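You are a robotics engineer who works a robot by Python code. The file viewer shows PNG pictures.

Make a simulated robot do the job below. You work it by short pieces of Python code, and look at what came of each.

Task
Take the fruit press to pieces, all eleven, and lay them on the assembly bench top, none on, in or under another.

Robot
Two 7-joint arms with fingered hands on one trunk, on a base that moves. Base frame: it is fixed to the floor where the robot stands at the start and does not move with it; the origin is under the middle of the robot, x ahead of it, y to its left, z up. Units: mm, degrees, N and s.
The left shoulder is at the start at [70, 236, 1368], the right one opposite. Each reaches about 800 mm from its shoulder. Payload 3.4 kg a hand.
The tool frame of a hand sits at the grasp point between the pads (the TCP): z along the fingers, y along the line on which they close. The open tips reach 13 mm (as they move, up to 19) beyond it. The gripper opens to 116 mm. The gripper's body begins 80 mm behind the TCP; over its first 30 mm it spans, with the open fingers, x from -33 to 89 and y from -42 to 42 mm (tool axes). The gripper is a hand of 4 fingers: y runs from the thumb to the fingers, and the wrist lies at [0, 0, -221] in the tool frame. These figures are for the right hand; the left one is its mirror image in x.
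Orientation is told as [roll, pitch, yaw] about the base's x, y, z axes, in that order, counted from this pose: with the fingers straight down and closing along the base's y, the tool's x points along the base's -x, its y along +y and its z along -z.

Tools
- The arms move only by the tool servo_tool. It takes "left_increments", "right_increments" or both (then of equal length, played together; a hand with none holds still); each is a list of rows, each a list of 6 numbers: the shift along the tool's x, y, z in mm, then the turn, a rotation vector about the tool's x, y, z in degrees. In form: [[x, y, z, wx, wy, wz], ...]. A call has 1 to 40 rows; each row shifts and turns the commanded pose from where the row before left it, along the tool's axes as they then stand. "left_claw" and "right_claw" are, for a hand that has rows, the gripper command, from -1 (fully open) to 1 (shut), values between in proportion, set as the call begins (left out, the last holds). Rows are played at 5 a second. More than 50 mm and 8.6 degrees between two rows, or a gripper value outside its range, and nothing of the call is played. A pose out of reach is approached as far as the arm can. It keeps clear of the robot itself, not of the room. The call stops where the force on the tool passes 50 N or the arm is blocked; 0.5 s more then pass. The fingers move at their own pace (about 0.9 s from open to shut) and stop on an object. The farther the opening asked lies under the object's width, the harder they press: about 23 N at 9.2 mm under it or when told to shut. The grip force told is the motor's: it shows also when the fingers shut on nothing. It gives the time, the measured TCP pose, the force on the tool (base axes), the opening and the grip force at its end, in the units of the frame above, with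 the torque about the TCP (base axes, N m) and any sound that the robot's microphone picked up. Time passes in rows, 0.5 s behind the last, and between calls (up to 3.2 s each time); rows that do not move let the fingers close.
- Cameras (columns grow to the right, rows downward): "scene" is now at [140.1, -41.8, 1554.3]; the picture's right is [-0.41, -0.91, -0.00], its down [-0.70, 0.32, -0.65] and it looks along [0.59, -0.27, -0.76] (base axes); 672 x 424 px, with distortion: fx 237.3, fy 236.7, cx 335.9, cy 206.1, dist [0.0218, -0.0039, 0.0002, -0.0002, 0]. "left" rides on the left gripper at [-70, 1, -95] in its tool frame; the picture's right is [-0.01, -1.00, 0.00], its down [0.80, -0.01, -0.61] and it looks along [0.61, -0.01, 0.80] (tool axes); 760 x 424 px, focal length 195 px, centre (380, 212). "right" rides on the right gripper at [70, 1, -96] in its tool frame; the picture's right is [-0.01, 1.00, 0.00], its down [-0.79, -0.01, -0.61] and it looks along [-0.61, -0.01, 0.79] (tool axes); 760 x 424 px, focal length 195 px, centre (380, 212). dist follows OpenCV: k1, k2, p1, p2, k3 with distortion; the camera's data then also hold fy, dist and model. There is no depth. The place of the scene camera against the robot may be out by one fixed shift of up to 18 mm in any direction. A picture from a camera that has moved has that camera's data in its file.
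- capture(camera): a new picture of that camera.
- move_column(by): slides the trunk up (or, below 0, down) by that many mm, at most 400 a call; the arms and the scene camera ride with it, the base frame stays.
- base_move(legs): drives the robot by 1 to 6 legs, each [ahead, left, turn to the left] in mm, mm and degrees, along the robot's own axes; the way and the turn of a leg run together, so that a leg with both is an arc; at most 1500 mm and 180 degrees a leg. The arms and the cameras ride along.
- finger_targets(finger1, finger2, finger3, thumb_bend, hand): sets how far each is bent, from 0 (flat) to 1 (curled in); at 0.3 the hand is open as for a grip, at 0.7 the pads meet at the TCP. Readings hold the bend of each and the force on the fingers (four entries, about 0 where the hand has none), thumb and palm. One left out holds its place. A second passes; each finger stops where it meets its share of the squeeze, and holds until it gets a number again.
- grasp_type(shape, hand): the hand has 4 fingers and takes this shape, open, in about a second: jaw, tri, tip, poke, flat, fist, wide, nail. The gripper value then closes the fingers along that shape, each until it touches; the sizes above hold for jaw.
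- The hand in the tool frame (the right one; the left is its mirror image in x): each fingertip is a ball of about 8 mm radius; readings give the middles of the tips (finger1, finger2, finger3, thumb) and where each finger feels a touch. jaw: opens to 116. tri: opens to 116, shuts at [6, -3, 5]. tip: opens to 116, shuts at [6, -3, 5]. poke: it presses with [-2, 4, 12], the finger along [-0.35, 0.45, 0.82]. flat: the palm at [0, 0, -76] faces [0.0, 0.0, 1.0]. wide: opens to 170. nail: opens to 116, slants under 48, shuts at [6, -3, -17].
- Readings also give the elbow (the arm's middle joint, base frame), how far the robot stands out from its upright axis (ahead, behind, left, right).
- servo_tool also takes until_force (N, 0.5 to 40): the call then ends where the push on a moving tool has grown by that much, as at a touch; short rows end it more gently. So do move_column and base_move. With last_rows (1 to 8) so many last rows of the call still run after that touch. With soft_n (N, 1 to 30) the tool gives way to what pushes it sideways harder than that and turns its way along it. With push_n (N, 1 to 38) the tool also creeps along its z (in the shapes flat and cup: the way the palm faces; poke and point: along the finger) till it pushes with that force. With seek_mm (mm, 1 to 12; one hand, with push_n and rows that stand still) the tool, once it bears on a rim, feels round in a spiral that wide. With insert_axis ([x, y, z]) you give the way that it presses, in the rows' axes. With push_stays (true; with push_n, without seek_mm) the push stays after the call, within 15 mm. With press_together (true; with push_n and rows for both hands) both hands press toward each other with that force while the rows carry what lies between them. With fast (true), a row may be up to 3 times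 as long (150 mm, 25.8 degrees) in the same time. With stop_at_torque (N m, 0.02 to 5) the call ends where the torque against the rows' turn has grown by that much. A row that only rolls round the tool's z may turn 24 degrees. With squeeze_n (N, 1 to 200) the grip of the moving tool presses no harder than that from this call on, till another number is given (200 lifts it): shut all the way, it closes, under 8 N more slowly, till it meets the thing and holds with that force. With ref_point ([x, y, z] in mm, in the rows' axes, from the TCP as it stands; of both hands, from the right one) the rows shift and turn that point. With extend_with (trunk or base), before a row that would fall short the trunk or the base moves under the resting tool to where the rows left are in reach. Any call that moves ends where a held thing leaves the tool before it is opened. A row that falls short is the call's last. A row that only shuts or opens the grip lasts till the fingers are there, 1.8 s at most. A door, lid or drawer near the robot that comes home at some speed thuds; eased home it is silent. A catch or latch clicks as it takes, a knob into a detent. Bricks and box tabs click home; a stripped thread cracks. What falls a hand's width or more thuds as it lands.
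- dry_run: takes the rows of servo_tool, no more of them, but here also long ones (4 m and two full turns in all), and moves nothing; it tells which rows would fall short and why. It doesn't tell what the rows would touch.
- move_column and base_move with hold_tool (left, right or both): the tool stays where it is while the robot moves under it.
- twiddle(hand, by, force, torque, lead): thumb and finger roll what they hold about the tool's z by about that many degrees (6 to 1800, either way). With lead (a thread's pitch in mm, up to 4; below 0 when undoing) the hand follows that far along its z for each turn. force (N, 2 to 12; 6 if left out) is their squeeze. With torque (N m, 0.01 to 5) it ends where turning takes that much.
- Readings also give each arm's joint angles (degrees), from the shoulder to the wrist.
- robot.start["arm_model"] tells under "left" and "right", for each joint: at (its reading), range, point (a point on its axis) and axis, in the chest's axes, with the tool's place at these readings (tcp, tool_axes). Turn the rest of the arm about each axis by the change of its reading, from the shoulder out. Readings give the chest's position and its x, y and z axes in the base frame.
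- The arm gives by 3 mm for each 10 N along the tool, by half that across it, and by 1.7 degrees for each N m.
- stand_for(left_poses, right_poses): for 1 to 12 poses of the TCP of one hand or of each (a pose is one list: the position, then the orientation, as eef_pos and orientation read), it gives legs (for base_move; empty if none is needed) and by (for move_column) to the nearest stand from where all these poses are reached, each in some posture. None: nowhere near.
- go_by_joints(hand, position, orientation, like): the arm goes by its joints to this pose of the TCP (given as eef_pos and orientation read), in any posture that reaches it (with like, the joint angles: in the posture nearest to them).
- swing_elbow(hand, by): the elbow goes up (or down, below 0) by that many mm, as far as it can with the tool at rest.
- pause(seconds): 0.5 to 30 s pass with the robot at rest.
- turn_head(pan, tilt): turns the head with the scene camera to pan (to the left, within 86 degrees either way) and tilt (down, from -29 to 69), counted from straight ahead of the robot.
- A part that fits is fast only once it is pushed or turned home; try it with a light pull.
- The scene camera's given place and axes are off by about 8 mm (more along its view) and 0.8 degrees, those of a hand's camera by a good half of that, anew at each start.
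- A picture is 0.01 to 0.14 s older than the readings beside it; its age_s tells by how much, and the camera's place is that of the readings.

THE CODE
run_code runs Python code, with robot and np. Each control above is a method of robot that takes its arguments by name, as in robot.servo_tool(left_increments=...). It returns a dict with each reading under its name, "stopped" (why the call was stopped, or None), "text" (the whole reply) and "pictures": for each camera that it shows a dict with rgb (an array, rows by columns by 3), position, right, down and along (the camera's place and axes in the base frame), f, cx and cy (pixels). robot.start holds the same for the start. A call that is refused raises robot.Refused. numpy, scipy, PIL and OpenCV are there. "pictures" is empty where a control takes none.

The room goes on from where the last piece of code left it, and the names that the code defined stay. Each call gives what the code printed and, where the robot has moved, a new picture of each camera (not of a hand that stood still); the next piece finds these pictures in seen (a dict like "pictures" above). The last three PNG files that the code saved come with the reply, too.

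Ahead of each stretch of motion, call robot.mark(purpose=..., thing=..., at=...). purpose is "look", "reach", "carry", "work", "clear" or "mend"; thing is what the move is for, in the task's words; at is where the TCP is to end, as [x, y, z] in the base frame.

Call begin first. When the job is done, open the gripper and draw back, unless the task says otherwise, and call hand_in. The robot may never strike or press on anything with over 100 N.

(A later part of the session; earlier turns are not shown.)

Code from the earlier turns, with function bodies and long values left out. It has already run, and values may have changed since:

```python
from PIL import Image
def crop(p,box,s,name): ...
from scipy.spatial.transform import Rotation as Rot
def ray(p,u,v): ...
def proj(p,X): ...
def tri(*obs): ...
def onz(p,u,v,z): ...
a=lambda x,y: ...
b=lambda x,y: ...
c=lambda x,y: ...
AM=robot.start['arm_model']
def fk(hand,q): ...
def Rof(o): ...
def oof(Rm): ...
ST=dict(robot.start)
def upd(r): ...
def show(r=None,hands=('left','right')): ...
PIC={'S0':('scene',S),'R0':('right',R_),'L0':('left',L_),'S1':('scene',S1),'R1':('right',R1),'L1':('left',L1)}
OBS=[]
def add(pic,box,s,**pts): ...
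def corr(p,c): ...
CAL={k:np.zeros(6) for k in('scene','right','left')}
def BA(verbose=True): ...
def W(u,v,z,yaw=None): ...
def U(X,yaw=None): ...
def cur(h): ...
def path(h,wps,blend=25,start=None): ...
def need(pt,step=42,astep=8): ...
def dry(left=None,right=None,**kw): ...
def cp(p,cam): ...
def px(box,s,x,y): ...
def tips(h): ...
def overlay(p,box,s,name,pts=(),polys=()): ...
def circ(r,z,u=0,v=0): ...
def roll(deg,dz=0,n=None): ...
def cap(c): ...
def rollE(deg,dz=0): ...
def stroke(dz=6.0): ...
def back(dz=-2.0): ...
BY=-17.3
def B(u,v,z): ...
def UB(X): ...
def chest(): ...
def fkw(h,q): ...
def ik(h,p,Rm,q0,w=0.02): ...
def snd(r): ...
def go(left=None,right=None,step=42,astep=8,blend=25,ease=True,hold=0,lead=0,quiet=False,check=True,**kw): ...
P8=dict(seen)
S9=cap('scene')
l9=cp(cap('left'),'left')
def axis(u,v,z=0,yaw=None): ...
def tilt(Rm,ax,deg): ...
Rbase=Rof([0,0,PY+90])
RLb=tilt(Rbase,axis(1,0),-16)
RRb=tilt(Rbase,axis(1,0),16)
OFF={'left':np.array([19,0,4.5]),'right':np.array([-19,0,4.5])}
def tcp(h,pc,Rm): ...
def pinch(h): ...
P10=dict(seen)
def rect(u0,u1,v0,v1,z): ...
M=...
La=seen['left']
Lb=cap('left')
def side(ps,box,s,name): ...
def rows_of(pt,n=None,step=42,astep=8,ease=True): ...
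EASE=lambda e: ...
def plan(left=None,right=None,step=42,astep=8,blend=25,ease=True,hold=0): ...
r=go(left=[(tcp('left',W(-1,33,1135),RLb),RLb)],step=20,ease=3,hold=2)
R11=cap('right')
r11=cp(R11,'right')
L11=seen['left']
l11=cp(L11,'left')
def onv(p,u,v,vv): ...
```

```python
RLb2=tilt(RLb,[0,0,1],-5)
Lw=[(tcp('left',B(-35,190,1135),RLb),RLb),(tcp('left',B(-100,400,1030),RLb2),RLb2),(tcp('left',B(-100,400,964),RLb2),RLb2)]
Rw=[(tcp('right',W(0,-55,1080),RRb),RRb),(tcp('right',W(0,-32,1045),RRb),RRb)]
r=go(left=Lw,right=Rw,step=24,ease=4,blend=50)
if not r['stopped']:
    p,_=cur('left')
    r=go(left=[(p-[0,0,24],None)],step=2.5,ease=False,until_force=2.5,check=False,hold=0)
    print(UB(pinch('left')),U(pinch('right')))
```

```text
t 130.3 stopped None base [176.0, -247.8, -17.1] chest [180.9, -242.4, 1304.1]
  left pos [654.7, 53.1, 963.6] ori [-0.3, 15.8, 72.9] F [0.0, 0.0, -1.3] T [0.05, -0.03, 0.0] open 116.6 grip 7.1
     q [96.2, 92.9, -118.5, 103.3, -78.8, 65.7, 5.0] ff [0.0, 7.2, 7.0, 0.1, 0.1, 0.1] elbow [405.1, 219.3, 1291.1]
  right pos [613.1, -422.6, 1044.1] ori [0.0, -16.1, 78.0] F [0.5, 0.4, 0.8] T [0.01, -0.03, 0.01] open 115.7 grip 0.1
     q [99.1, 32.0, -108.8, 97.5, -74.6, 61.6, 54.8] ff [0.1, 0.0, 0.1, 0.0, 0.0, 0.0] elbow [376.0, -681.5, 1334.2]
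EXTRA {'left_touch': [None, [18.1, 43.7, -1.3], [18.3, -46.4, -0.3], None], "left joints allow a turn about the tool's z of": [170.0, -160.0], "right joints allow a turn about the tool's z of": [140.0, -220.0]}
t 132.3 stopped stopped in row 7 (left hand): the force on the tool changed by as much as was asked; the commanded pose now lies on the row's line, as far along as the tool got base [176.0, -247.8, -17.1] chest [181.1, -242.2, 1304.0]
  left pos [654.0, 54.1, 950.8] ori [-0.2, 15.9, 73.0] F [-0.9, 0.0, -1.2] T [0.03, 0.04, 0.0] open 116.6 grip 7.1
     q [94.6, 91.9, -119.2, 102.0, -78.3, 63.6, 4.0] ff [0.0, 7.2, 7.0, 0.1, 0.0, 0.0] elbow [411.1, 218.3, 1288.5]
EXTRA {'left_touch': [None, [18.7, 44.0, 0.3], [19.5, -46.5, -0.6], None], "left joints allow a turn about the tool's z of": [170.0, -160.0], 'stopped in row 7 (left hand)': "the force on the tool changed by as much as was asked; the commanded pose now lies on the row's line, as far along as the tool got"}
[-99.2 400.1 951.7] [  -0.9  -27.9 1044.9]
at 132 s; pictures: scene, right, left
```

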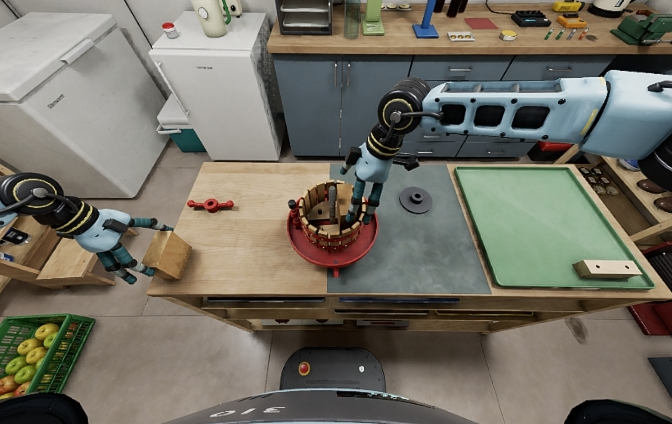

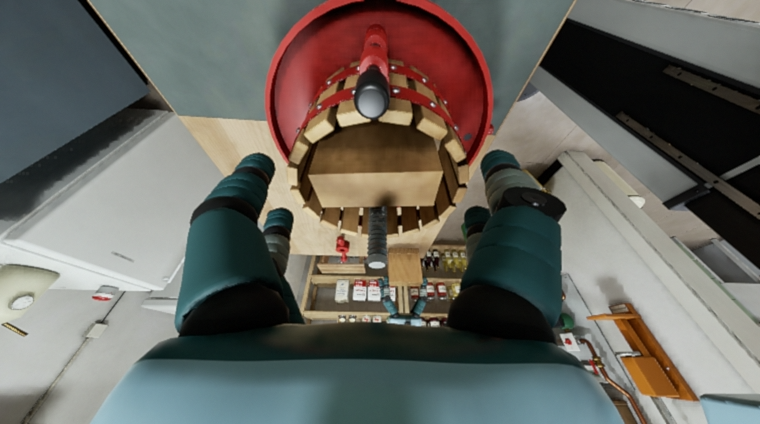

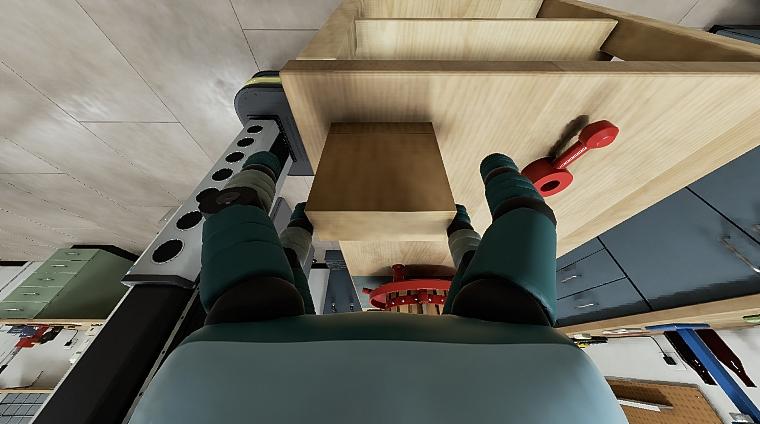

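```python
r12=cp(seen['right'],'right')
overlay(r12,(265,0,500,275),4,'a.png',[],M)
for n,(x,y) in dict(a=(308,173.5),b=(443,171),c=(320,207),d=(433,206)).items(): print(n,U(onz(r12,x,y,1020)))
robot.mark(purpose='clear',thing='left wooden block of the fruit press',at=B(-60,330,1060).tolist())
r=upd(robot.finger_targets(finger2=0.3,finger3=0.3,hand='left'));print(r['left_finger forces'],r['left_fingertips'])
RLp=tilt(Rbase,axis(1,0),-30);RRp=tilt(Rbase,axis(1,0),30)
p,Rm=cur('left')
robot.mark(purpose='reach',thing='left basket pin and right wooden block',at=tcp('right',W(0,-32,1010),RRb).tolist())
Lw=[(p+[0,0,70]+axis(0,8,0,BY),None),(tcp('left',W(0,170,1075),RLp),RLp),(tcp('left',W(0,115,1045),RLp),RLp)]
Rw=[(tcp('right',W(0,-32,1012),RRb),RRb)]
r=go(left=Lw,right=Rw,step=36,ease=3,blend=35,hold=1);print(U(pinch('left')),U(pinch('right')))
```

```text
a [  47.   -44.3 1020. ]
b [ -44.9  -45.4 1020. ]
c [  48.5   -7.4 1020. ]
d [ -45.6   -7.8 1020. ]
[0.0, 0.1, 0.0, 0.1, 0.0, 0.0] [[-19.6, 66.1, 5.5], [18.3, 68.2, 5.0], [19.5, -68.0, 5.8], [-18.7, -65.8, 5.1]]
t 137.0 stopped None base [176.0, -247.8, -17.1] chest [182.7, -244.4, 1307.9]
  left pos [652.1, -244.9, 1038.9] ori [0.3, 30.1, 78.3] F [-0.2, 0.1, 0.3] T [0.04, 0.0, 0.0] open 116.6 grip 0.0
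     q [95.4, 59.1, -109.7, 110.3, -71.6, 51.1, 46.3] ff [0.1, 0.0, 0.1, 0.0, 0.0, 0.0] elbow [537.7, 125.7, 1312.1]
  right pos [614.1, -428.2, 1012.3] ori [0.0, -16.1, 78.0] F [-1.0, -0.3, 0.8] T [0.0, 0.0, 0.01] open 115.7 grip 0.1
     q [95.4, 31.2, -110.7, 95.8, -77.3, 58.2, 53.9] ff [0.0, 0.0, 0.1, 0.0, 0.0, 0.0] elbow [377.6, -673.2, 1320.4]
EXTRA {"left joints allow a turn about the tool's z of": [220.0, -140.0], "right joints allow a turn about the tool's z of": [120.0, -220.0]}
[   0.4  115.5 1044.5] [   1.   -33.5 1013.2]
at 137 s; pictures: scene, right, left, a.png
```

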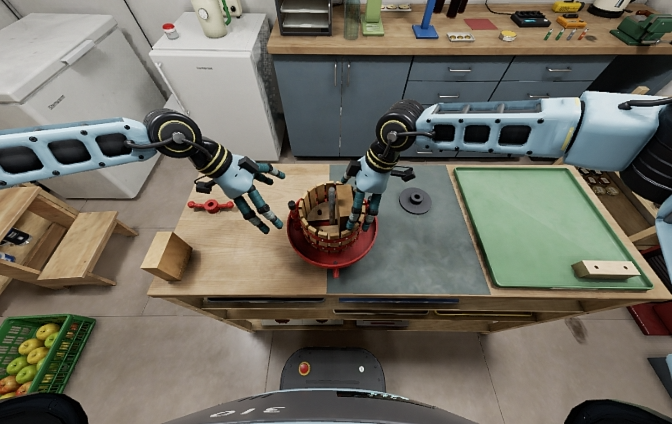

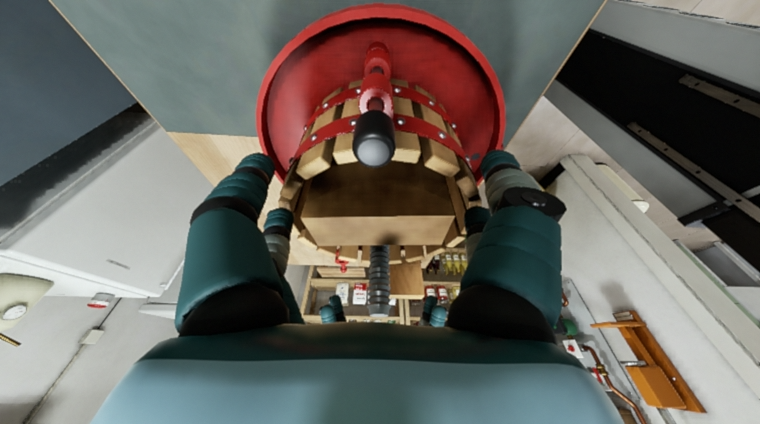

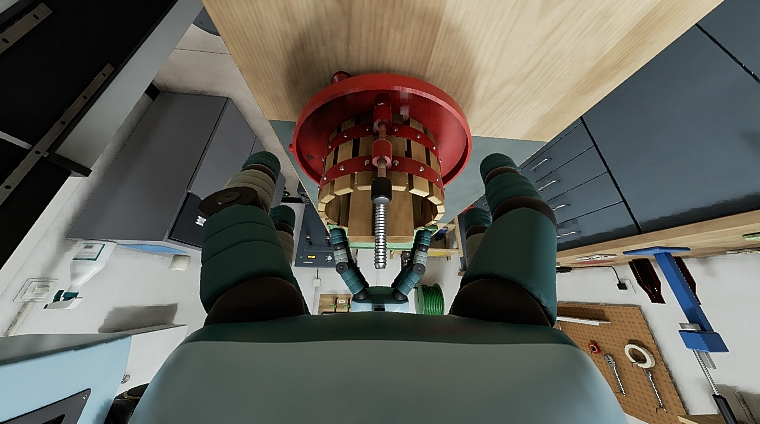

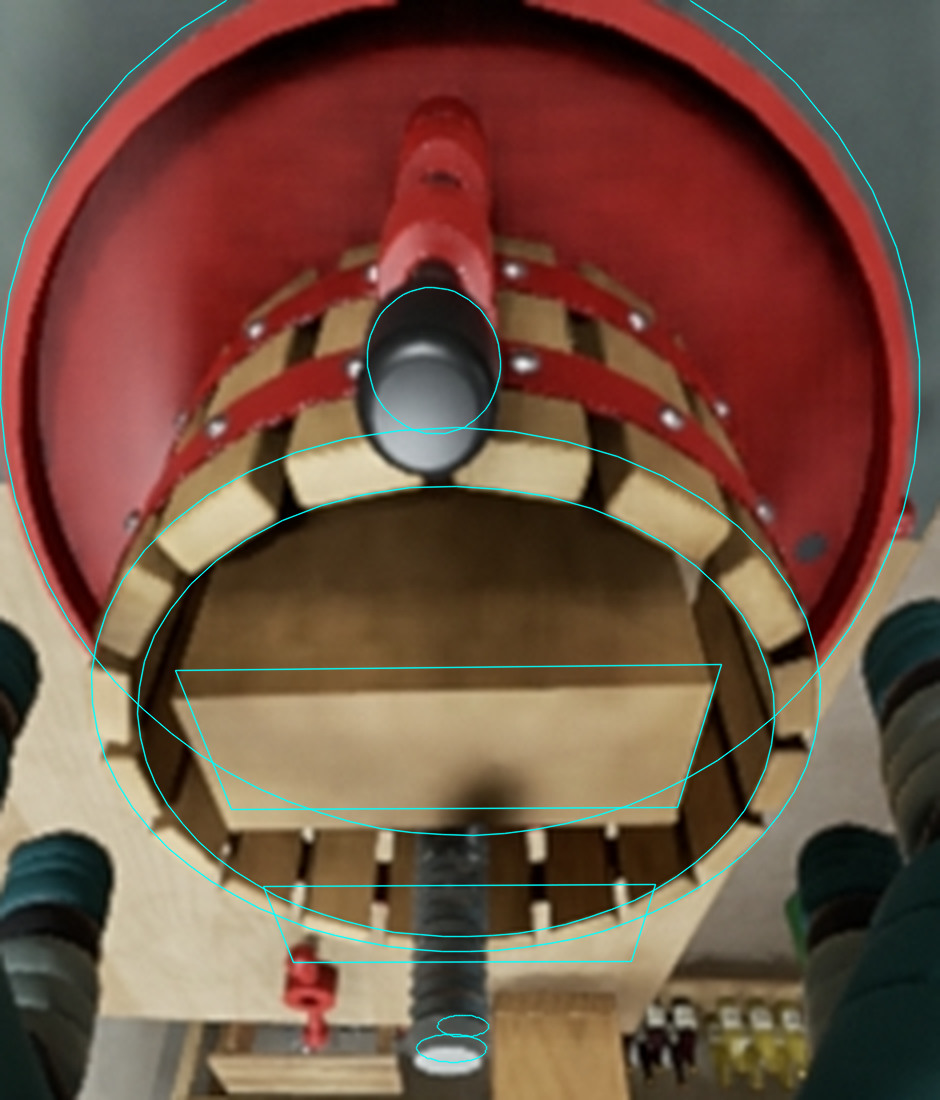

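```python
P13=dict(seen)
PIC.update({'R12':('right',corr(r12,np.zeros(6))),'L10':('left',P10['left']),'R10':('right',P10['right']),'S9':('scene',S9),'R8':('right',P8['right'])})
def uncorr(q,c):
    M2=np.stack([q['right'],q['down'],q['along']],1);Mx=M2@Rot.from_rotvec(np.radians(c[:3])).as_matrix().T
    p=dict(q);p['right'],p['down'],p['along']=Mx.T;p['position']=q['position']-Mx@c[3:6];return p
PIC['R12']=('right',uncorr(r12,CAL['right']));PIC['L9']=('left',uncorr(l9,CAL['left']))
add('R12',(265,0),4,RB=(172,697),RF=(712,683),RBi=(226,828),RFi=(678,822),pR=(428,410),sp=(447,1060),dr=(811,547))
add('L10',(265,0),4,LF=(206,692),LB=(728,696),LFi=(247,824),LBi=(681,826),RFi=(279,900),RBi=(656,901),RF=(303,970),RB=(629,972),pL=(477,413),sp=(466,1052),dr=(120,551))
add('R10',(305,115),6,RB=(237,657),RF=(657,652),RBi=(262,742),RFi=(635,738),pR=(443,522),sp=(456,938),dr=(808,422))
add('L9',(315,175),8,LF=(279,718),LFi=(298,838),LB=(777,719),LBi=(760,840),RFi=(311,920),RF=(324,1008),RBi=(747,920),RB=(737,1011),pL=(533,545),dr=(117,468))
add('S9',(275,170),8,LF=(288,389),LFi=(416,379),LB=(277,137),LBi=(399,128),RFi=(517,368),RF=(645,361),RBi=(486,120),RB=(606,113),pL=(131,266),pR=(770,228),sp=(450,152),dr=(481,740))
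add('R8',(300,0),5,pR=(383,102),sp=(392,731),RF=(613,404),RB=(164,419),LB=(233,869),LF=(575,864),pL=(403,1000),dr=(737,561))
OBS[:]=[o for o in OBS if o[1] not in('ballL','ballR','h1','h2','FR')]
PT=BA(False);print({k:np.round(v,2).tolist() for k,v in CAL.items()})
for n in PT: print(n,U(PT[n]))
l13=cp(P13['left'],'left');r13=cp(P13['right'],'right')
overlay(l13,(200,60,560,280),4,'a.png',[tips('left'),tips('right'),[PT['pL'],PT['sp']]],[])
overlay(r13,(200,60,560,330),4,'b.png',[tips('right'),[PT[k] for k in('pR','RB','RF','RBi','RFi')]],[])
crop(P13['left'],(350,90,415,215),9,'c.png')
```

```text
{'scene': [-0.16, 0.04, -0.62, 6.54, -0.72, 9.9], 'right': [0.01, -0.69, -0.09, 4.33, 5.27, 4.03], 'left': [0.22, 0.05, -0.25, -0.5, 6.44, 0.73]}
LB [  43.4   50.6 1021.7]
LBi [  44.2   14.3 1021.3]
LF [ -45.9   49.8 1021.7]
LFi [ -45.8   14.5 1022.2]
RB [  45.2  -48.2 1022.1]
RBi [  45.1  -12.8 1022.2]
RF [ -44.1  -49.4 1021.6]
RFi [ -44.6  -14.  1022.3]
blkL [ -45.2   50.9 1020.9]
blkR [ -45.1  -48.8 1021.2]
blkRB [  45.3  -47.7 1018.4]
dr [-107.9    1.1  903.8]
drain [-107.4    0.2  904.4]
matFL [-166.7   27.3  861.1]
matFR [-196.6 -379.9  859.2]
nut [  -0.4    1.1 1072.2]
pL [  -0.8   94.6 1019. ]
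pR [   0.2  -92.8 1021.8]
pinL [   0.3   95.4 1019.4]
pinR [   0.   -93.4 1019. ]
sp [  -0.3    0.7 1065.5]
at 137 s; pictures: a.png, b.png, c.png
```

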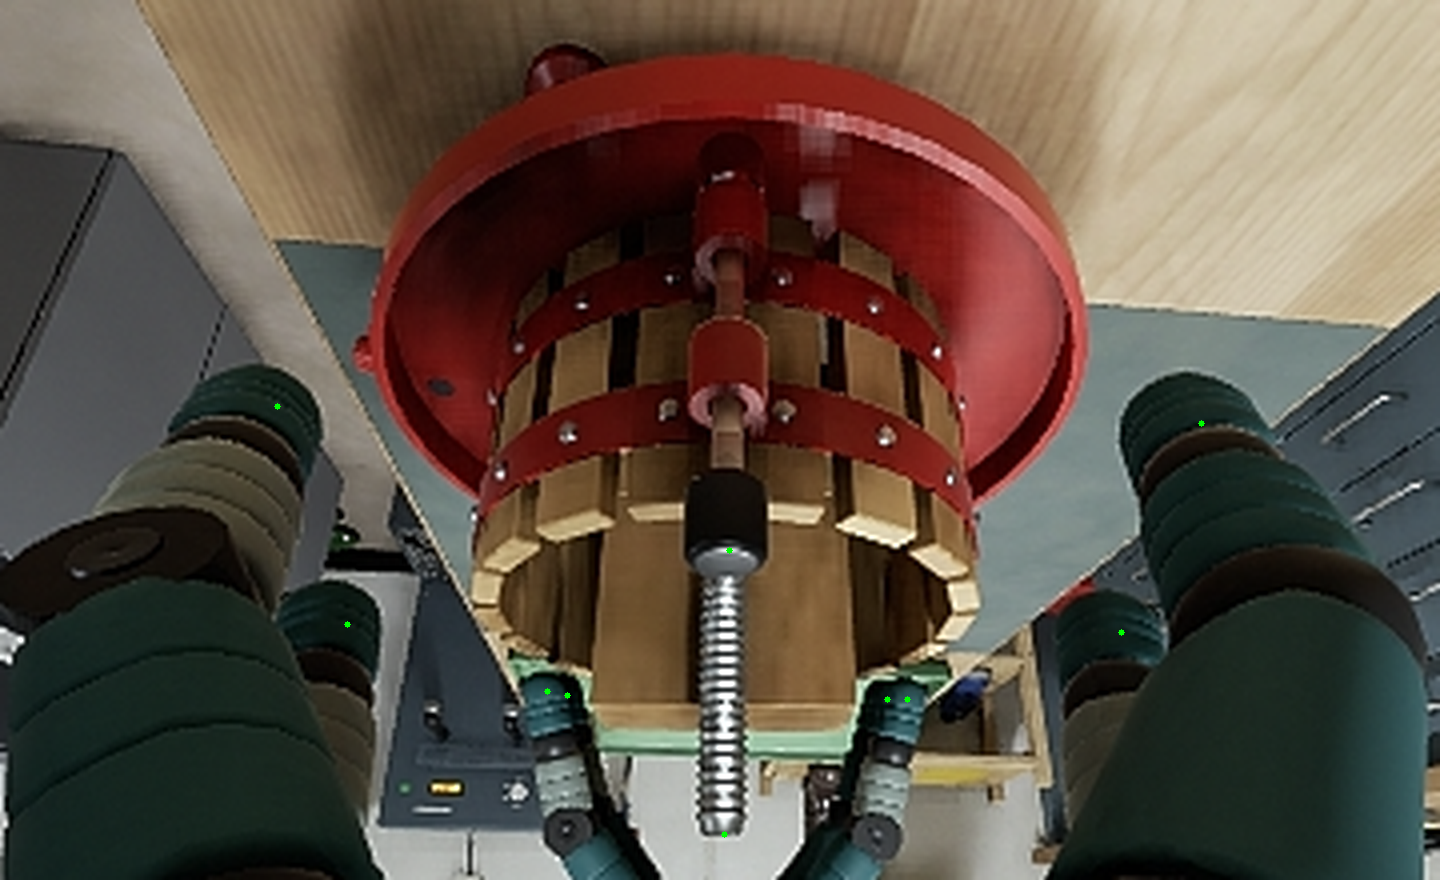

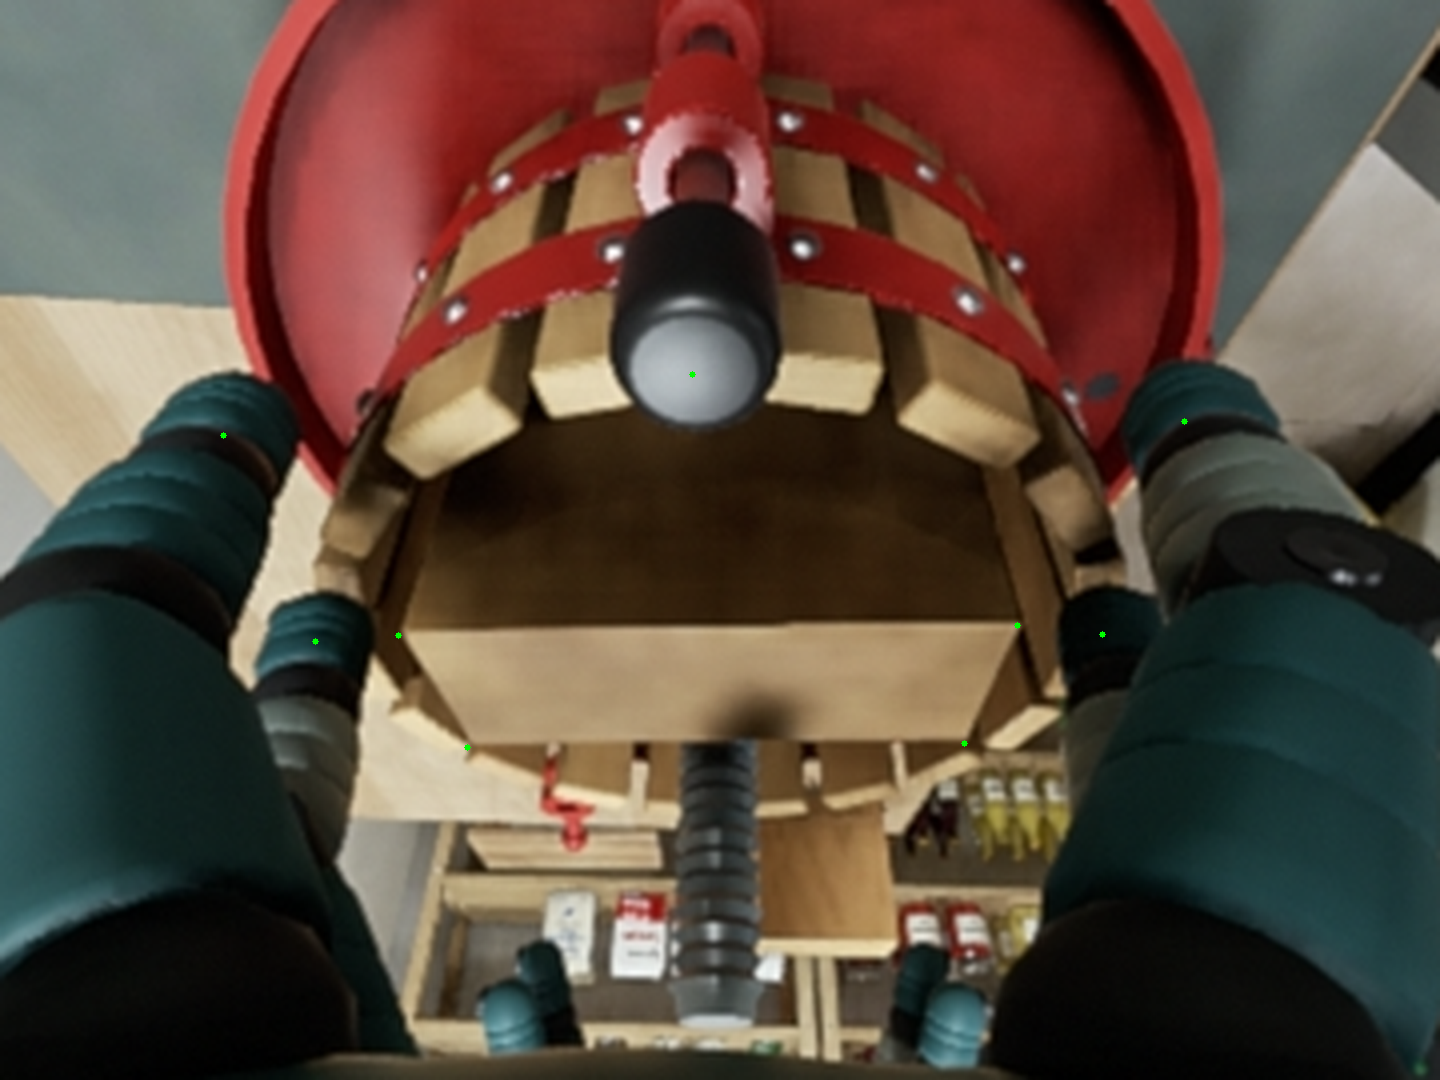

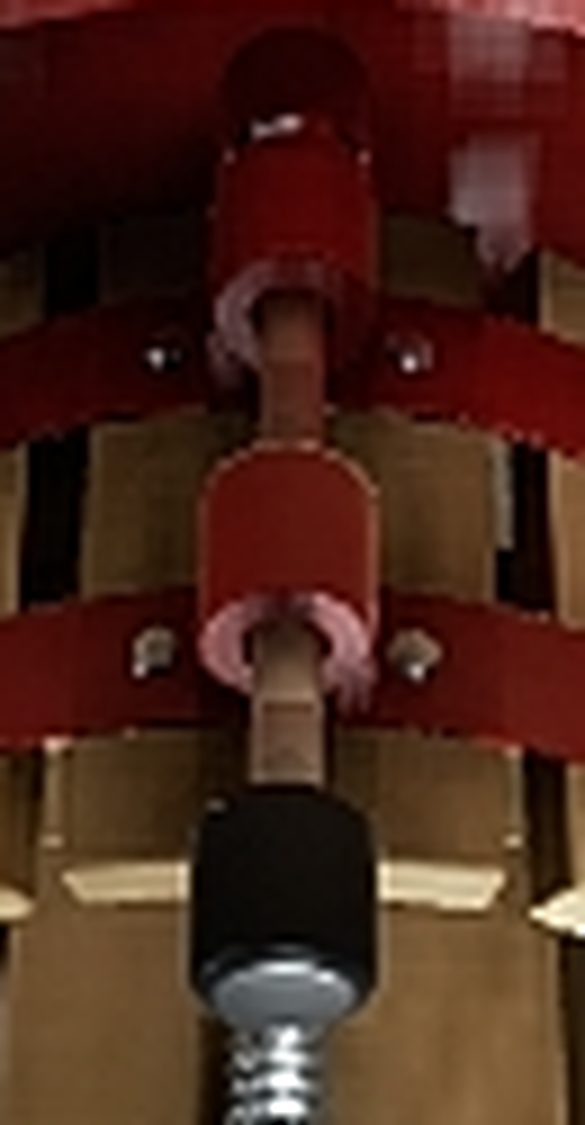

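```python
robot.mark(purpose='reach',thing='left basket pin and right wooden block',at=tcp('left',W(-0.6,94.6,1010),RLp).tolist())
r=go(left=[(tcp('left',W(-0.6,94.6,1010),RLp),RLp)],right=[(tcp('right',W(0.3,-31,1010.5),RRb),RRb)],step=14,hold=2);print(U(pinch('left')),U(pinch('right')))
r=upd(robot.finger_targets(finger2=0.7,finger3=0.7,hand='right'));show(r,['right']);snd(r);print(r['right_fingertips'],U(pinch('right')),U(pinch('left')))
e=W(-0.6,94.6,1010)-pinch('left');print(e)
if np.linalg.norm(e)<2.5:
    r=upd(robot.finger_targets(finger2=0.75,finger3=0.75,hand='left'));show(r,['left']);snd(r);print(r['left_fingertips'],U(pinch('left')))
```

```text
t 138.4 stopped None base [176.0, -247.8, -17.1] chest [182.5, -244.4, 1307.9]
  left pos [646.4, -265.8, 1005.0] ori [-0.1, 30.3, 78.0] F [0.3, 0.0, 0.1] T [-0.04, 0.04, 0.01] open 116.6 grip 0.1
     q [91.3, 54.3, -111.1, 107.9, -75.2, 45.7, 48.5] ff [0.1, 0.0, 0.1, 0.0, 0.0, 0.0] elbow [548.8, 107.2, 1300.2]
  right pos [611.0, -423.9, 1010.8] ori [0.0, -16.2, 78.0] F [0.8, -0.2, -0.1] T [-0.01, -0.02, -0.01] open 115.7 grip 0.0
     q [95.1, 31.0, -110.9, 96.1, -77.8, 57.7, 54.5] ff [0.0, 0.0, 0.1, 0.0, 0.0, 0.0] elbow [377.9, -676.5, 1319.0]
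EXTRA {"left joints allow a turn about the tool's z of": [220.0, -140.0], "right joints allow a turn about the tool's z of": [120.0, -220.0]}
[  -0.9   93.9 1010.7] [  -2.9  -30.  1011.8]
t 139.3 stopped None base [176.0, -247.8, -17.1] chest [182.4, -244.4, 1307.9]
  right pos [612.7, -423.9, 1011.0] ori [-0.1, -16.2, 78.0] F [0.5, -0.6, 0.9] T [0.01, 0.04, 0.01] open 116.5 grip 7.1
     q [95.1, 31.0, -110.9, 96.1, -77.7, 57.8, 54.5] ff [0.0, 7.1, 7.4, 0.1, 0.0, 0.0] elbow [378.0, -674.6, 1319.4]
EXTRA {'right_touch': [None, [-17.6, 44.6, -8.1], [-18.5, -44.8, -7.5], None]}
[[19.2, 65.8, 4.6], [-19.2, 52.0, 9.2], [-19.1, -51.5, 7.2], [18.3, -66.1, 4.6]] [  -1.2  -29.6 1012. ] [  -0.3   94.5 1010.9]
[-0.2  0.2 -0.9]
t 141.2 stopped None base [176.0, -247.8, -17.1] chest [182.3, -244.4, 1307.9]
  left pos [647.1, -265.3, 1005.1] ori [-0.1, 30.3, 78.0] F [0.2, 0.3, -0.5] T [0.0, 0.0, -0.02] open 116.6 grip 5.8
     q [91.2, 54.3, -111.1, 107.8, -75.2, 45.6, 48.3] ff [0.0, 6.3, 6.2, 0.0, 0.0, 0.1] elbow [548.8, 107.2, 1300.2]
EXTRA {'left_touch': [None, [18.3, 8.6, 7.1], [18.3, -8.6, 6.9], None], 'right_touch': [None, [-18.0, 45.8, -8.1], [-17.4, -45.3, -7.6], None]}
[[-19.6, 66.1, 5.5], [18.7, 14.0, 7.4], [19.6, -14.3, 6.6], [-18.7, -65.8, 5.1]] [  -0.3   94.5 1010.8]
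at 141 s; pictures: scene, right, left
```

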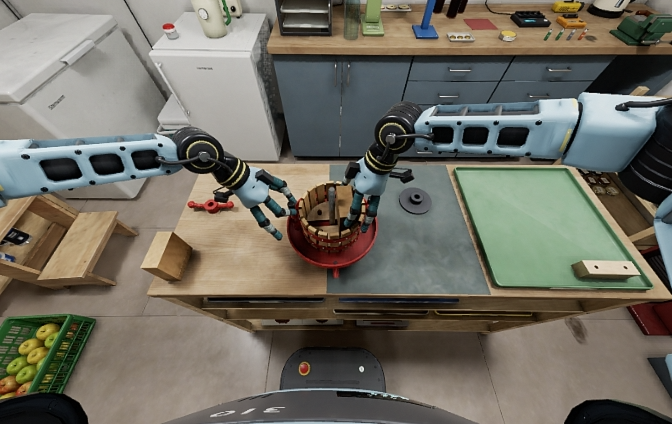

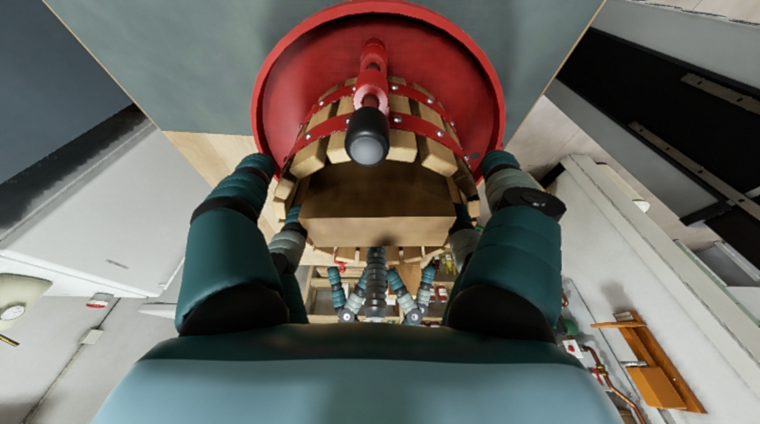

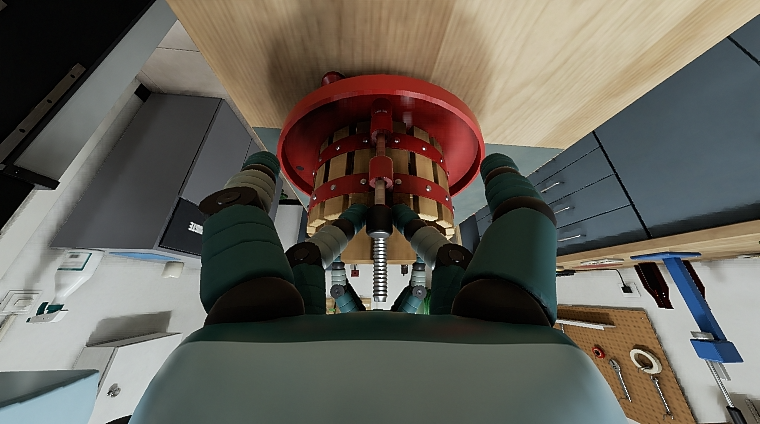

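```python
robot.mark(purpose='work',thing='left basket pin and right wooden block',at=(cur('left')[0]+[0,0,110]).tolist())
pl,_=cur('left');pr,_=cur('right')
r=go(left=[(pl+[0,0,20],None)],right=[(pr+[0,0,20],None)],step=5,ease=False,hold=3);print(r['left_mean force'],r['right_mean force'])
side([P13['left'],cap('left')],(340,85,425,250),6,'a.png')
```

```text
t 142.9 stopped None base [176.0, -247.8, -17.1] chest [182.9, -244.6, 1307.9]
  left pos [645.8, -266.4, 1025.7] ori [-0.1, 30.3, 78.0] F [0.6, 0.8, 0.2] T [-0.03, 0.03, 0.01] open 116.6 grip 6.7
     q [93.3, 55.4, -109.9, 109.5, -74.4, 48.0, 49.6] ff [0.0, 6.6, 6.8, 0.1, 0.0, 0.0] elbow [547.5, 110.3, 1307.8]
  right pos [613.8, -425.9, 1029.7] ori [0.0, -16.1, 78.0] F [-0.1, 0.3, -2.3] T [-0.04, 0.02, -0.01] open 116.5 grip 6.8
     q [97.0, 31.7, -109.6, 97.0, -76.4, 59.9, 54.7] ff [0.0, 7.3, 7.2, 0.0, 0.1, 0.0] elbow [375.6, -678.4, 1329.2]
EXTRA {'left_touch': [None, [18.6, 9.6, 6.3], [17.0, -8.3, 7.3], None], 'right_touch': [None, [-19.5, 44.9, 0.1], [-17.3, -44.8, 1.8], None], "left joints allow a turn about the tool's z of": [220.0, -140.0], "right joints allow a turn about the tool's z of": [120.0, -220.0]}
[-0.15, 0.03, -0.23] [0.3, 0.04, -1.82]
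at 143 s; pictures: scene, right, left, a.png
```

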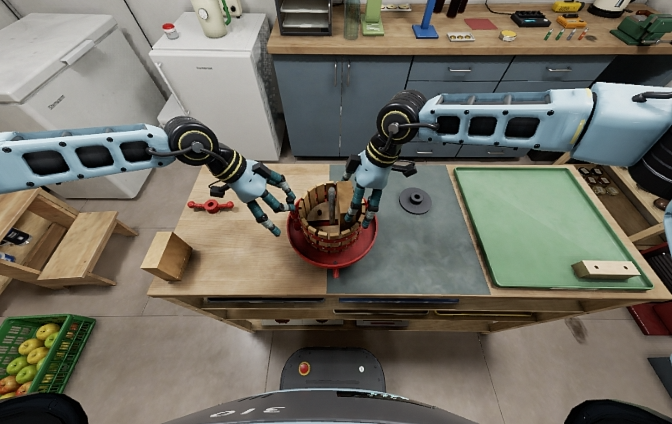

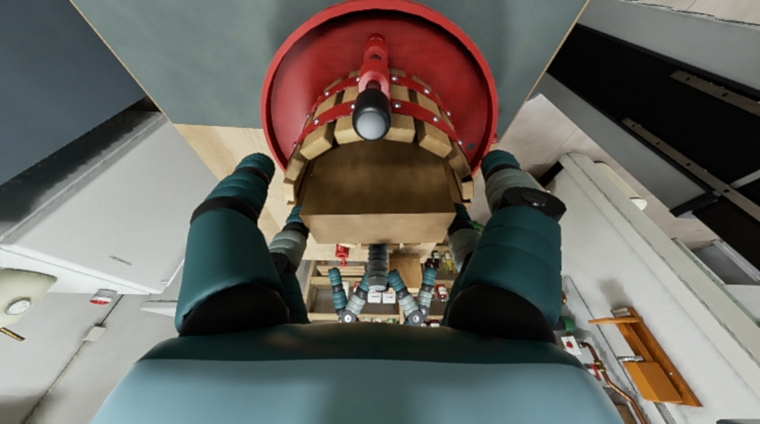

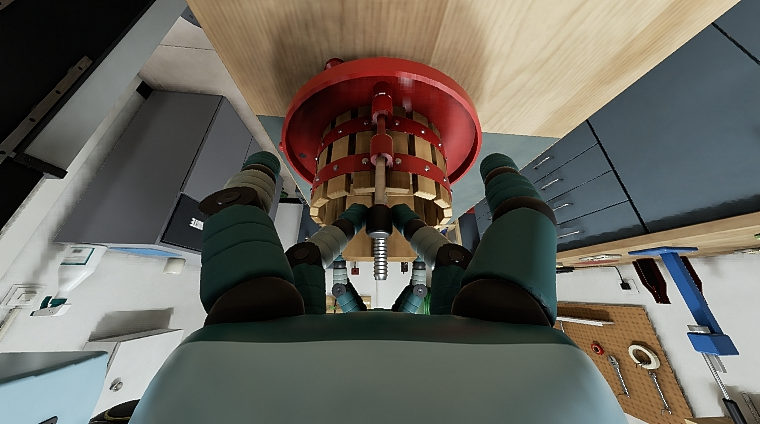

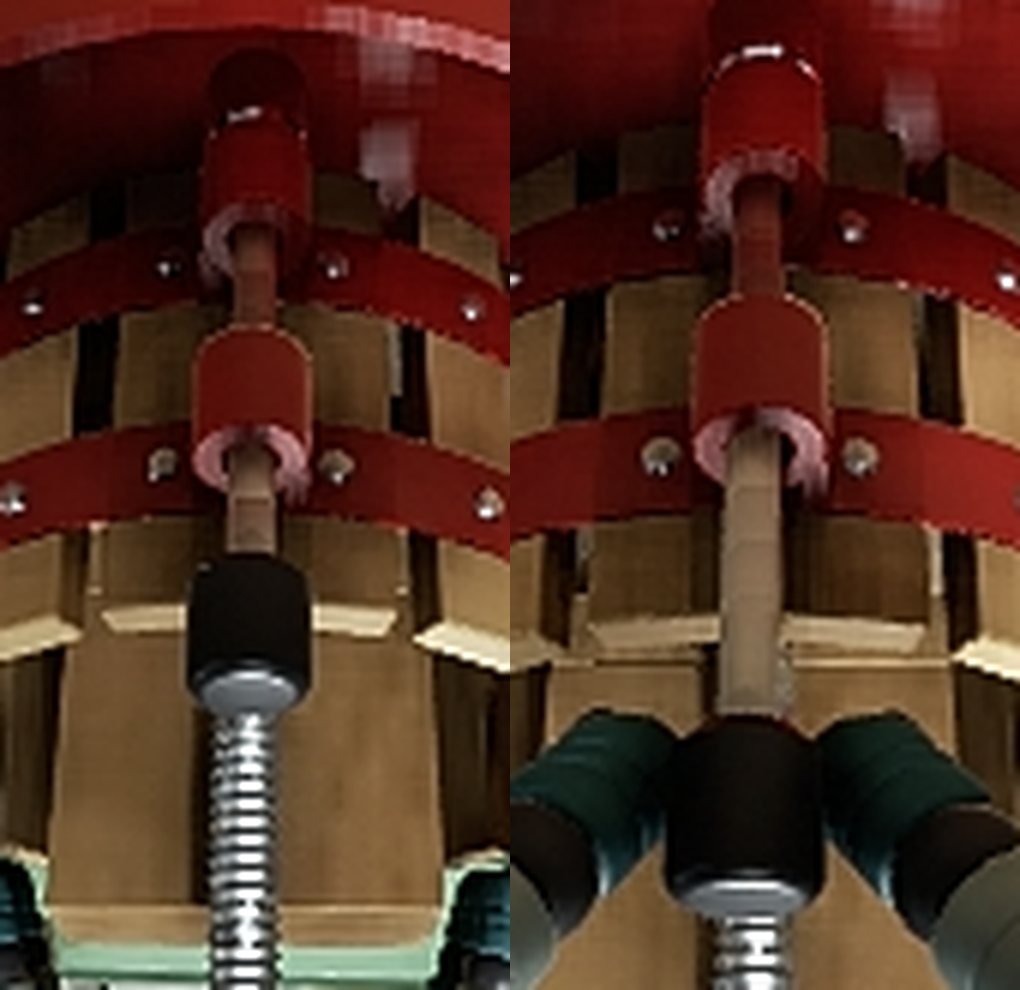

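```python
r=go(left=[(tcp('left',W(-0.4,94.6,1112),RLp),RLp)],right=[(tcp('right',W(0,-32,1136),RRb),RRb)],step=14,ease=2,hold=2);print(r['left_mean force'],r['right_mean force'],U(pinch('left')),U(pinch('right')))
L14=cap('left');crop(L14,(320,20,440,250),5,'a.png')
```

```text
t 145.5 stopped None base [176.0, -247.8, -17.1] chest [182.1, -244.8, 1303.3]
  left pos [646.2, -265.6, 1105.7] ori [-0.2, 29.7, 78.0] F [0.8, 0.3, -0.4] T [0.01, -0.02, -0.01] open 116.6 grip 6.7
     q [103.9, 57.3, -106.7, 112.5, -67.6, 57.6, 52.8] ff [0.1, 6.6, 6.7, 0.0, 0.0, 0.0] elbow [534.8, 117.5, 1335.5]
  right pos [613.1, -425.3, 1135.5] ori [0.0, -16.1, 78.0] F [-0.5, 0.0, -2.7] T [-0.03, -0.02, 0.01] open 116.5 grip 6.8
     q [106.4, 33.8, -101.9, 98.2, -68.1, 71.9, 55.5] ff [0.0, 7.2, 7.1, 0.0, 0.0, 0.0] elbow [361.4, -681.6, 1366.1]
EXTRA {'left_touch': [None, [17.8, 8.8, 6.6], [18.1, -8.3, 7.7], None], 'right_touch': [None, [-18.9, 45.3, 1.2], [-18.3, -44.7, 0.7], None], "left joints allow a turn about the tool's z of": [220.0, -140.0], "right joints allow a turn about the tool's z of": [140.0, -230.0]}
[-0.17, 0.06, 0.28] [-0.04, -0.12, -1.46] [  -1.1   94.  1111.2] [  -0.6  -30.9 1136.4]
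at 145 s; pictures: scene, right, left, a.png
```

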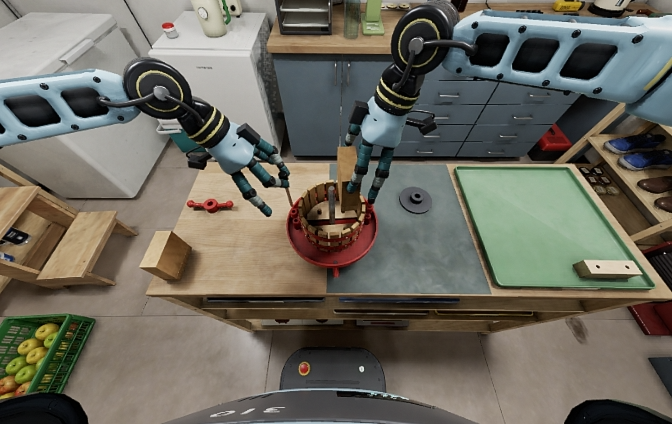

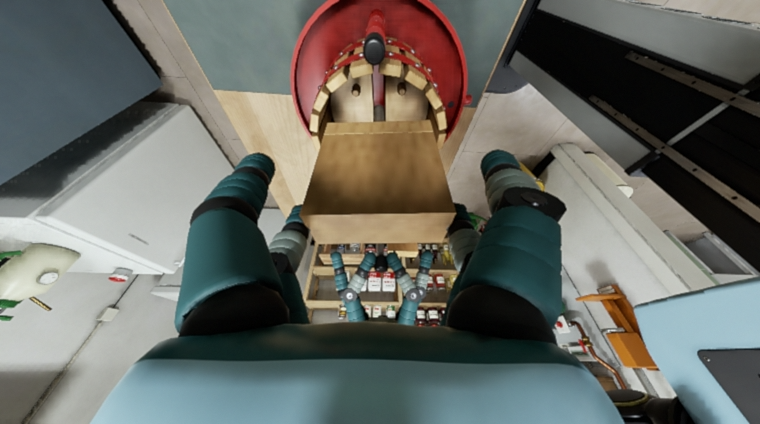

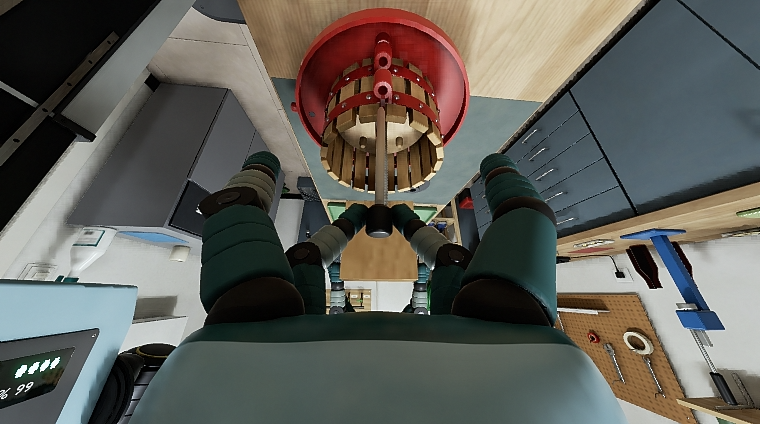

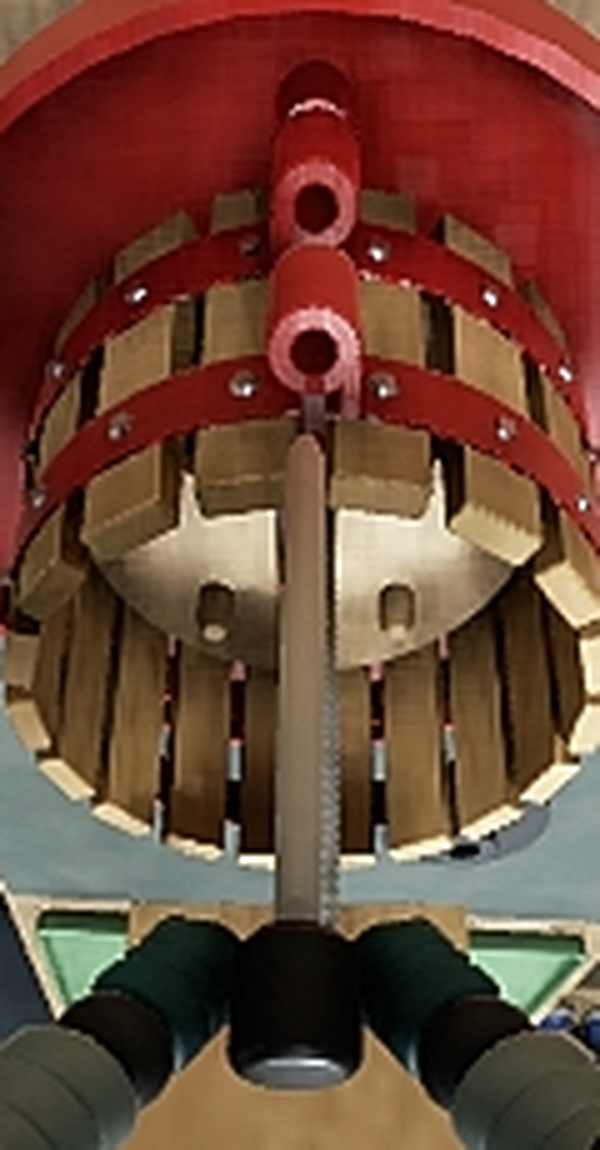

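```python
DN=np.array([0,0,-1.])
def Rlay(h,dirv,al=60):
    a=np.radians(al);z=np.sin(a)*dirv+np.cos(a)*DN;x=np.sin(a)*DN-np.cos(a)*dirv
    if h=='right': x=-x
    return np.stack([x,np.cross(z,x),z],1)
RLl=Rlay('left',axis(1,0,0,BY),58);print(oof(RLl),UB(W(0,0,0)+100*(RLl@RLp.T@DN)))
RRb2=tilt(RRb,[0,0,1],-5)
def mid(Ra,Rb,t): return Rot.from_rotvec(Rot.from_matrix(Rb@Ra.T).as_rotvec()*t).as_matrix()@Ra
Rm1=mid(RLp,RLl,.3);Rm2=mid(RLp,RLl,.85)
Lw=[(tcp('left',B(10,190,1105),Rm1),Rm1),(tcp('left',B(80,222,990),Rm2),Rm2),(tcp('left',B(95,222,930),RLl),RLl),(tcp('left',B(95,222,884),RLl),RLl)]
Rw=[(tcp('right',B(30,-190,1136),RRb),RRb),(tcp('right',B(70,-362,1030),RRb2),RRb2),(tcp('right',B(70,-362,964),RRb2),RRb2)]
Ps,Rs=path('left',Lw,40);dT=RLp.T@DN
for i in range(0,len(Ps),len(Ps)//10):
    pc=Ps[i]+Rs[i]@OFF['left'];print('pinch',UB(pc),'tip',UB(pc+105*Rs[i]@dT),'wrist',UB(Ps[i]-221*Rs[i][:,2]),'cam',UB(Ps[i]+Rs[i]@[-70,0,-95]))
d=dry(left=Lw,right=Rw,step=24,astep=6,ease=4,blend=40)
q,e=ik('left',Lw[-1][0],RLl,np.array(ST['left_joint angles']));print(q,e,UB(fkw('left',q)[2][3]))
```

```text
[  0.  -58.  -17.3] [99.9 -0.  -3.5]
pinch [ -10.    93.4 1111.2] tip [  -9.7   94.  1006.2] wrist [ -22.6  221.  1297.7] cam [ -22.   219.5 1153.5]
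pinch [  -3.1  127.4 1109.3] tip [  10.8  140.9 1006.1] wrist [ -23.   231.5 1309.3] cam [  -4.   247.6 1167.3]
pinch [   4.1  162.2 1107. ] tip [  32.9  186.1 1008.9] wrist [ -27.9  242.6 1316.1] cam [  11.4  273.2 1180.8]
pinch [  12.8  189.  1098.8] tip [  57.   220.4 1008.8] wrist [ -35.2  246.7 1312.2] cam [  24.9  287.7 1187.8]
pinch [  24.8  196.3 1077.3] tip [ 84.  231.9 998.2] wrist [ -42.6  233.5 1290.1] cam [  37.9  280.4 1180.2]
pinch [  37.7  202.2 1054.7] tip [110.7 238.4 988.4] wrist [ -51.3  222.1 1261.7] cam [  48.1  270.1 1169.1]
pinch [  51.4  208.6 1032.2] tip [136.4 241.7 980.2] wrist [ -60.5  215.4 1228.8] cam [  55.5  259.6 1155.5]
pinch [  65.8  215.4 1010.2] tip [160.4 242.  973.2] wrist [ -68.8  213.9 1192.1] cam [  60.4  249.6 1139.1]
pinch [ 80.  221.1 984.5] tip [181.2 238.1 962.4] wrist [ -76.1  216.6 1148.3] cam [  62.4  239.4 1115.6]
pinch [ 91.  222.1 943.6] tip [195.6 226.8 935.5] wrist [ -84.4  220.1 1086.6] cam [  59.   226.4 1073.2]
pinch [ 95. 222. 887.] tip [199.9 222.  883.3] wrist [ -86.2  222.  1022.6] cam [  57.8  222.  1015.2]
left hand would fall short: row 21, 22, 23, 24, 26 (row 21: joint 5 at its end (1 is at the shoulder); short by 5.0 mm and 2.0 degrees; another posture of the arm reaches the last pose; with extend_with the robot looks for a place from which the rows are in reach)
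left fingertips at the last pose, as now bent (base frame): [[821.0, -134.0, 916.0], [788.0, -178.0, 883.0], [780.0, -205.0, 883.0], [782.0, -260.0, 916.0]]
right fingertips at the last pose, as now bent (base frame): [[512.0, -760.0, 953.0], [537.0, -728.0, 960.0], [635.0, -758.0, 960.0], [638.0, -798.0, 953.0]]
[  94.8   26.5 -147.    98.2 -164.    53.6   39. ] 35.93850978741378 [-142.   341.1 1299.5]
at 145 s; pictures: scene
```

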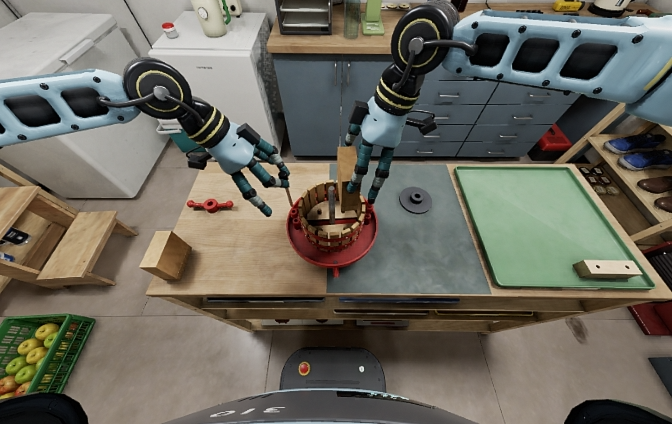

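```python
def track(h,wps,blend=40,q0=None,start=None,n=25):
    Ps,Rs=path(h,wps,blend,start);q=np.array(ST[h+'_joint angles'] if q0 is None else q0,float);worst=0;rg=np.array(AM[h]['range']);mm=999
    for i in np.linspace(0,len(Ps)-1,n).astype(int):
        q,e=ik(h,Ps[i],Rs[i],q,0.01);worst=max(worst,e);mm=min(mm,np.min(np.minimum(q-rg[:,0],rg[:,1]-q)))
    return q,worst,mm
def pinpath(h,Ra,u,v,ang,al=58):
    s=1 if h=='left' else -1
    Rl=Rlay(h,axis(np.cos(np.radians(ang)),s*np.sin(np.radians(ang)),0,BY),al);a=mid(Ra,Rl,.3);b=mid(Ra,Rl,.85)
    return [(tcp(h,B(u*.15,s*190,1105),a),a),(tcp(h,B(u*.9,v,990),b),b),(tcp(h,B(u,v,930),Rl),Rl),(tcp(h,B(u,v,884),Rl),Rl)]
for u,v in((95,222),(130,222),(10,300)):
  for ang in(-40,-20,0,30,60,90):
    w=pinpath('left',RLp,u,v,ang);q,e,m=track('left',w);print(u,v,ang,q,round(e,1),round(m,1))
```

```text
95 222 -40 [  61.7   57.8 -104.4   85.6 -137.9   -7.9  -60.4] 0.0 25.3
95 222 -20 [  11.9   47.   -40.2   95.9 -164.    21.3  -57.2] 0.0 0.0
95 222 0 [  94.8   26.5 -147.    98.2 -164.    53.6   39. ] 35.9 0.0
95 222 30 [  85.    19.8 -139.5   90.4 -155.4   75.    51.2] 0.0 7.5
95 222 60 [  81.8    2.9 -139.6   65.4 -122.3   82.8   54.2] 0.0 7.4
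95 222 90 [  64.8  -15.  -139.5   11.4 -102.1   89.6   40.2] 10.4 7.5
130 222 -40 [  78.    47.3 -128.2   76.2 -115.8  -17.1  -67.6] 0.0 16.9
130 222 -20 [  25.5   47.3  -53.2   87.8 -164.    18.5  -49.9] 0.0 0.0
130 222 0 [  93.6   24.3 -147.    90.2 -164.    47.6   38.9] 30.8 0.0
130 222 30 [  84.1   17.4 -138.6   81.7 -153.1   69.5   47.5] 0.0 8.4
130 222 60 [  78.4   -0.7 -139.4   51.9 -120.8   78.6   46.5] 0.0 7.6
130 222 90 [  66.3  -14.  -139.1   11.4 -102.6   84.8   38.4] 28.3 7.9
10 300 -40 [  -7.4   64.8  -25.5   95.9  -51.2   19.8 -172. ] 0.0 0.0
10 300 -20 [ -17.4   60.2  -19.4  107.1 -164.    10.6  -55.2] 0.2 0.0
10 300 0 [ -20.3   -5.2   15.3  113.1 -156.4   37.5 -117.5] 5.3 0.0
10 300 30 [  88.7   34.1 -147.   109.5 -164.    81.7   57.2] 10.2 0.0
10 300 60 [  85.9   22.3 -141.1   95.3 -135.3   89.7   66.9] 0.0 5.9
10 300 90 [  82.4   11.8 -138.4   69.7 -106.4   93.3   68.2] 0.0 8.6
at 145 s; pictures: none, as the robot has not moved
```

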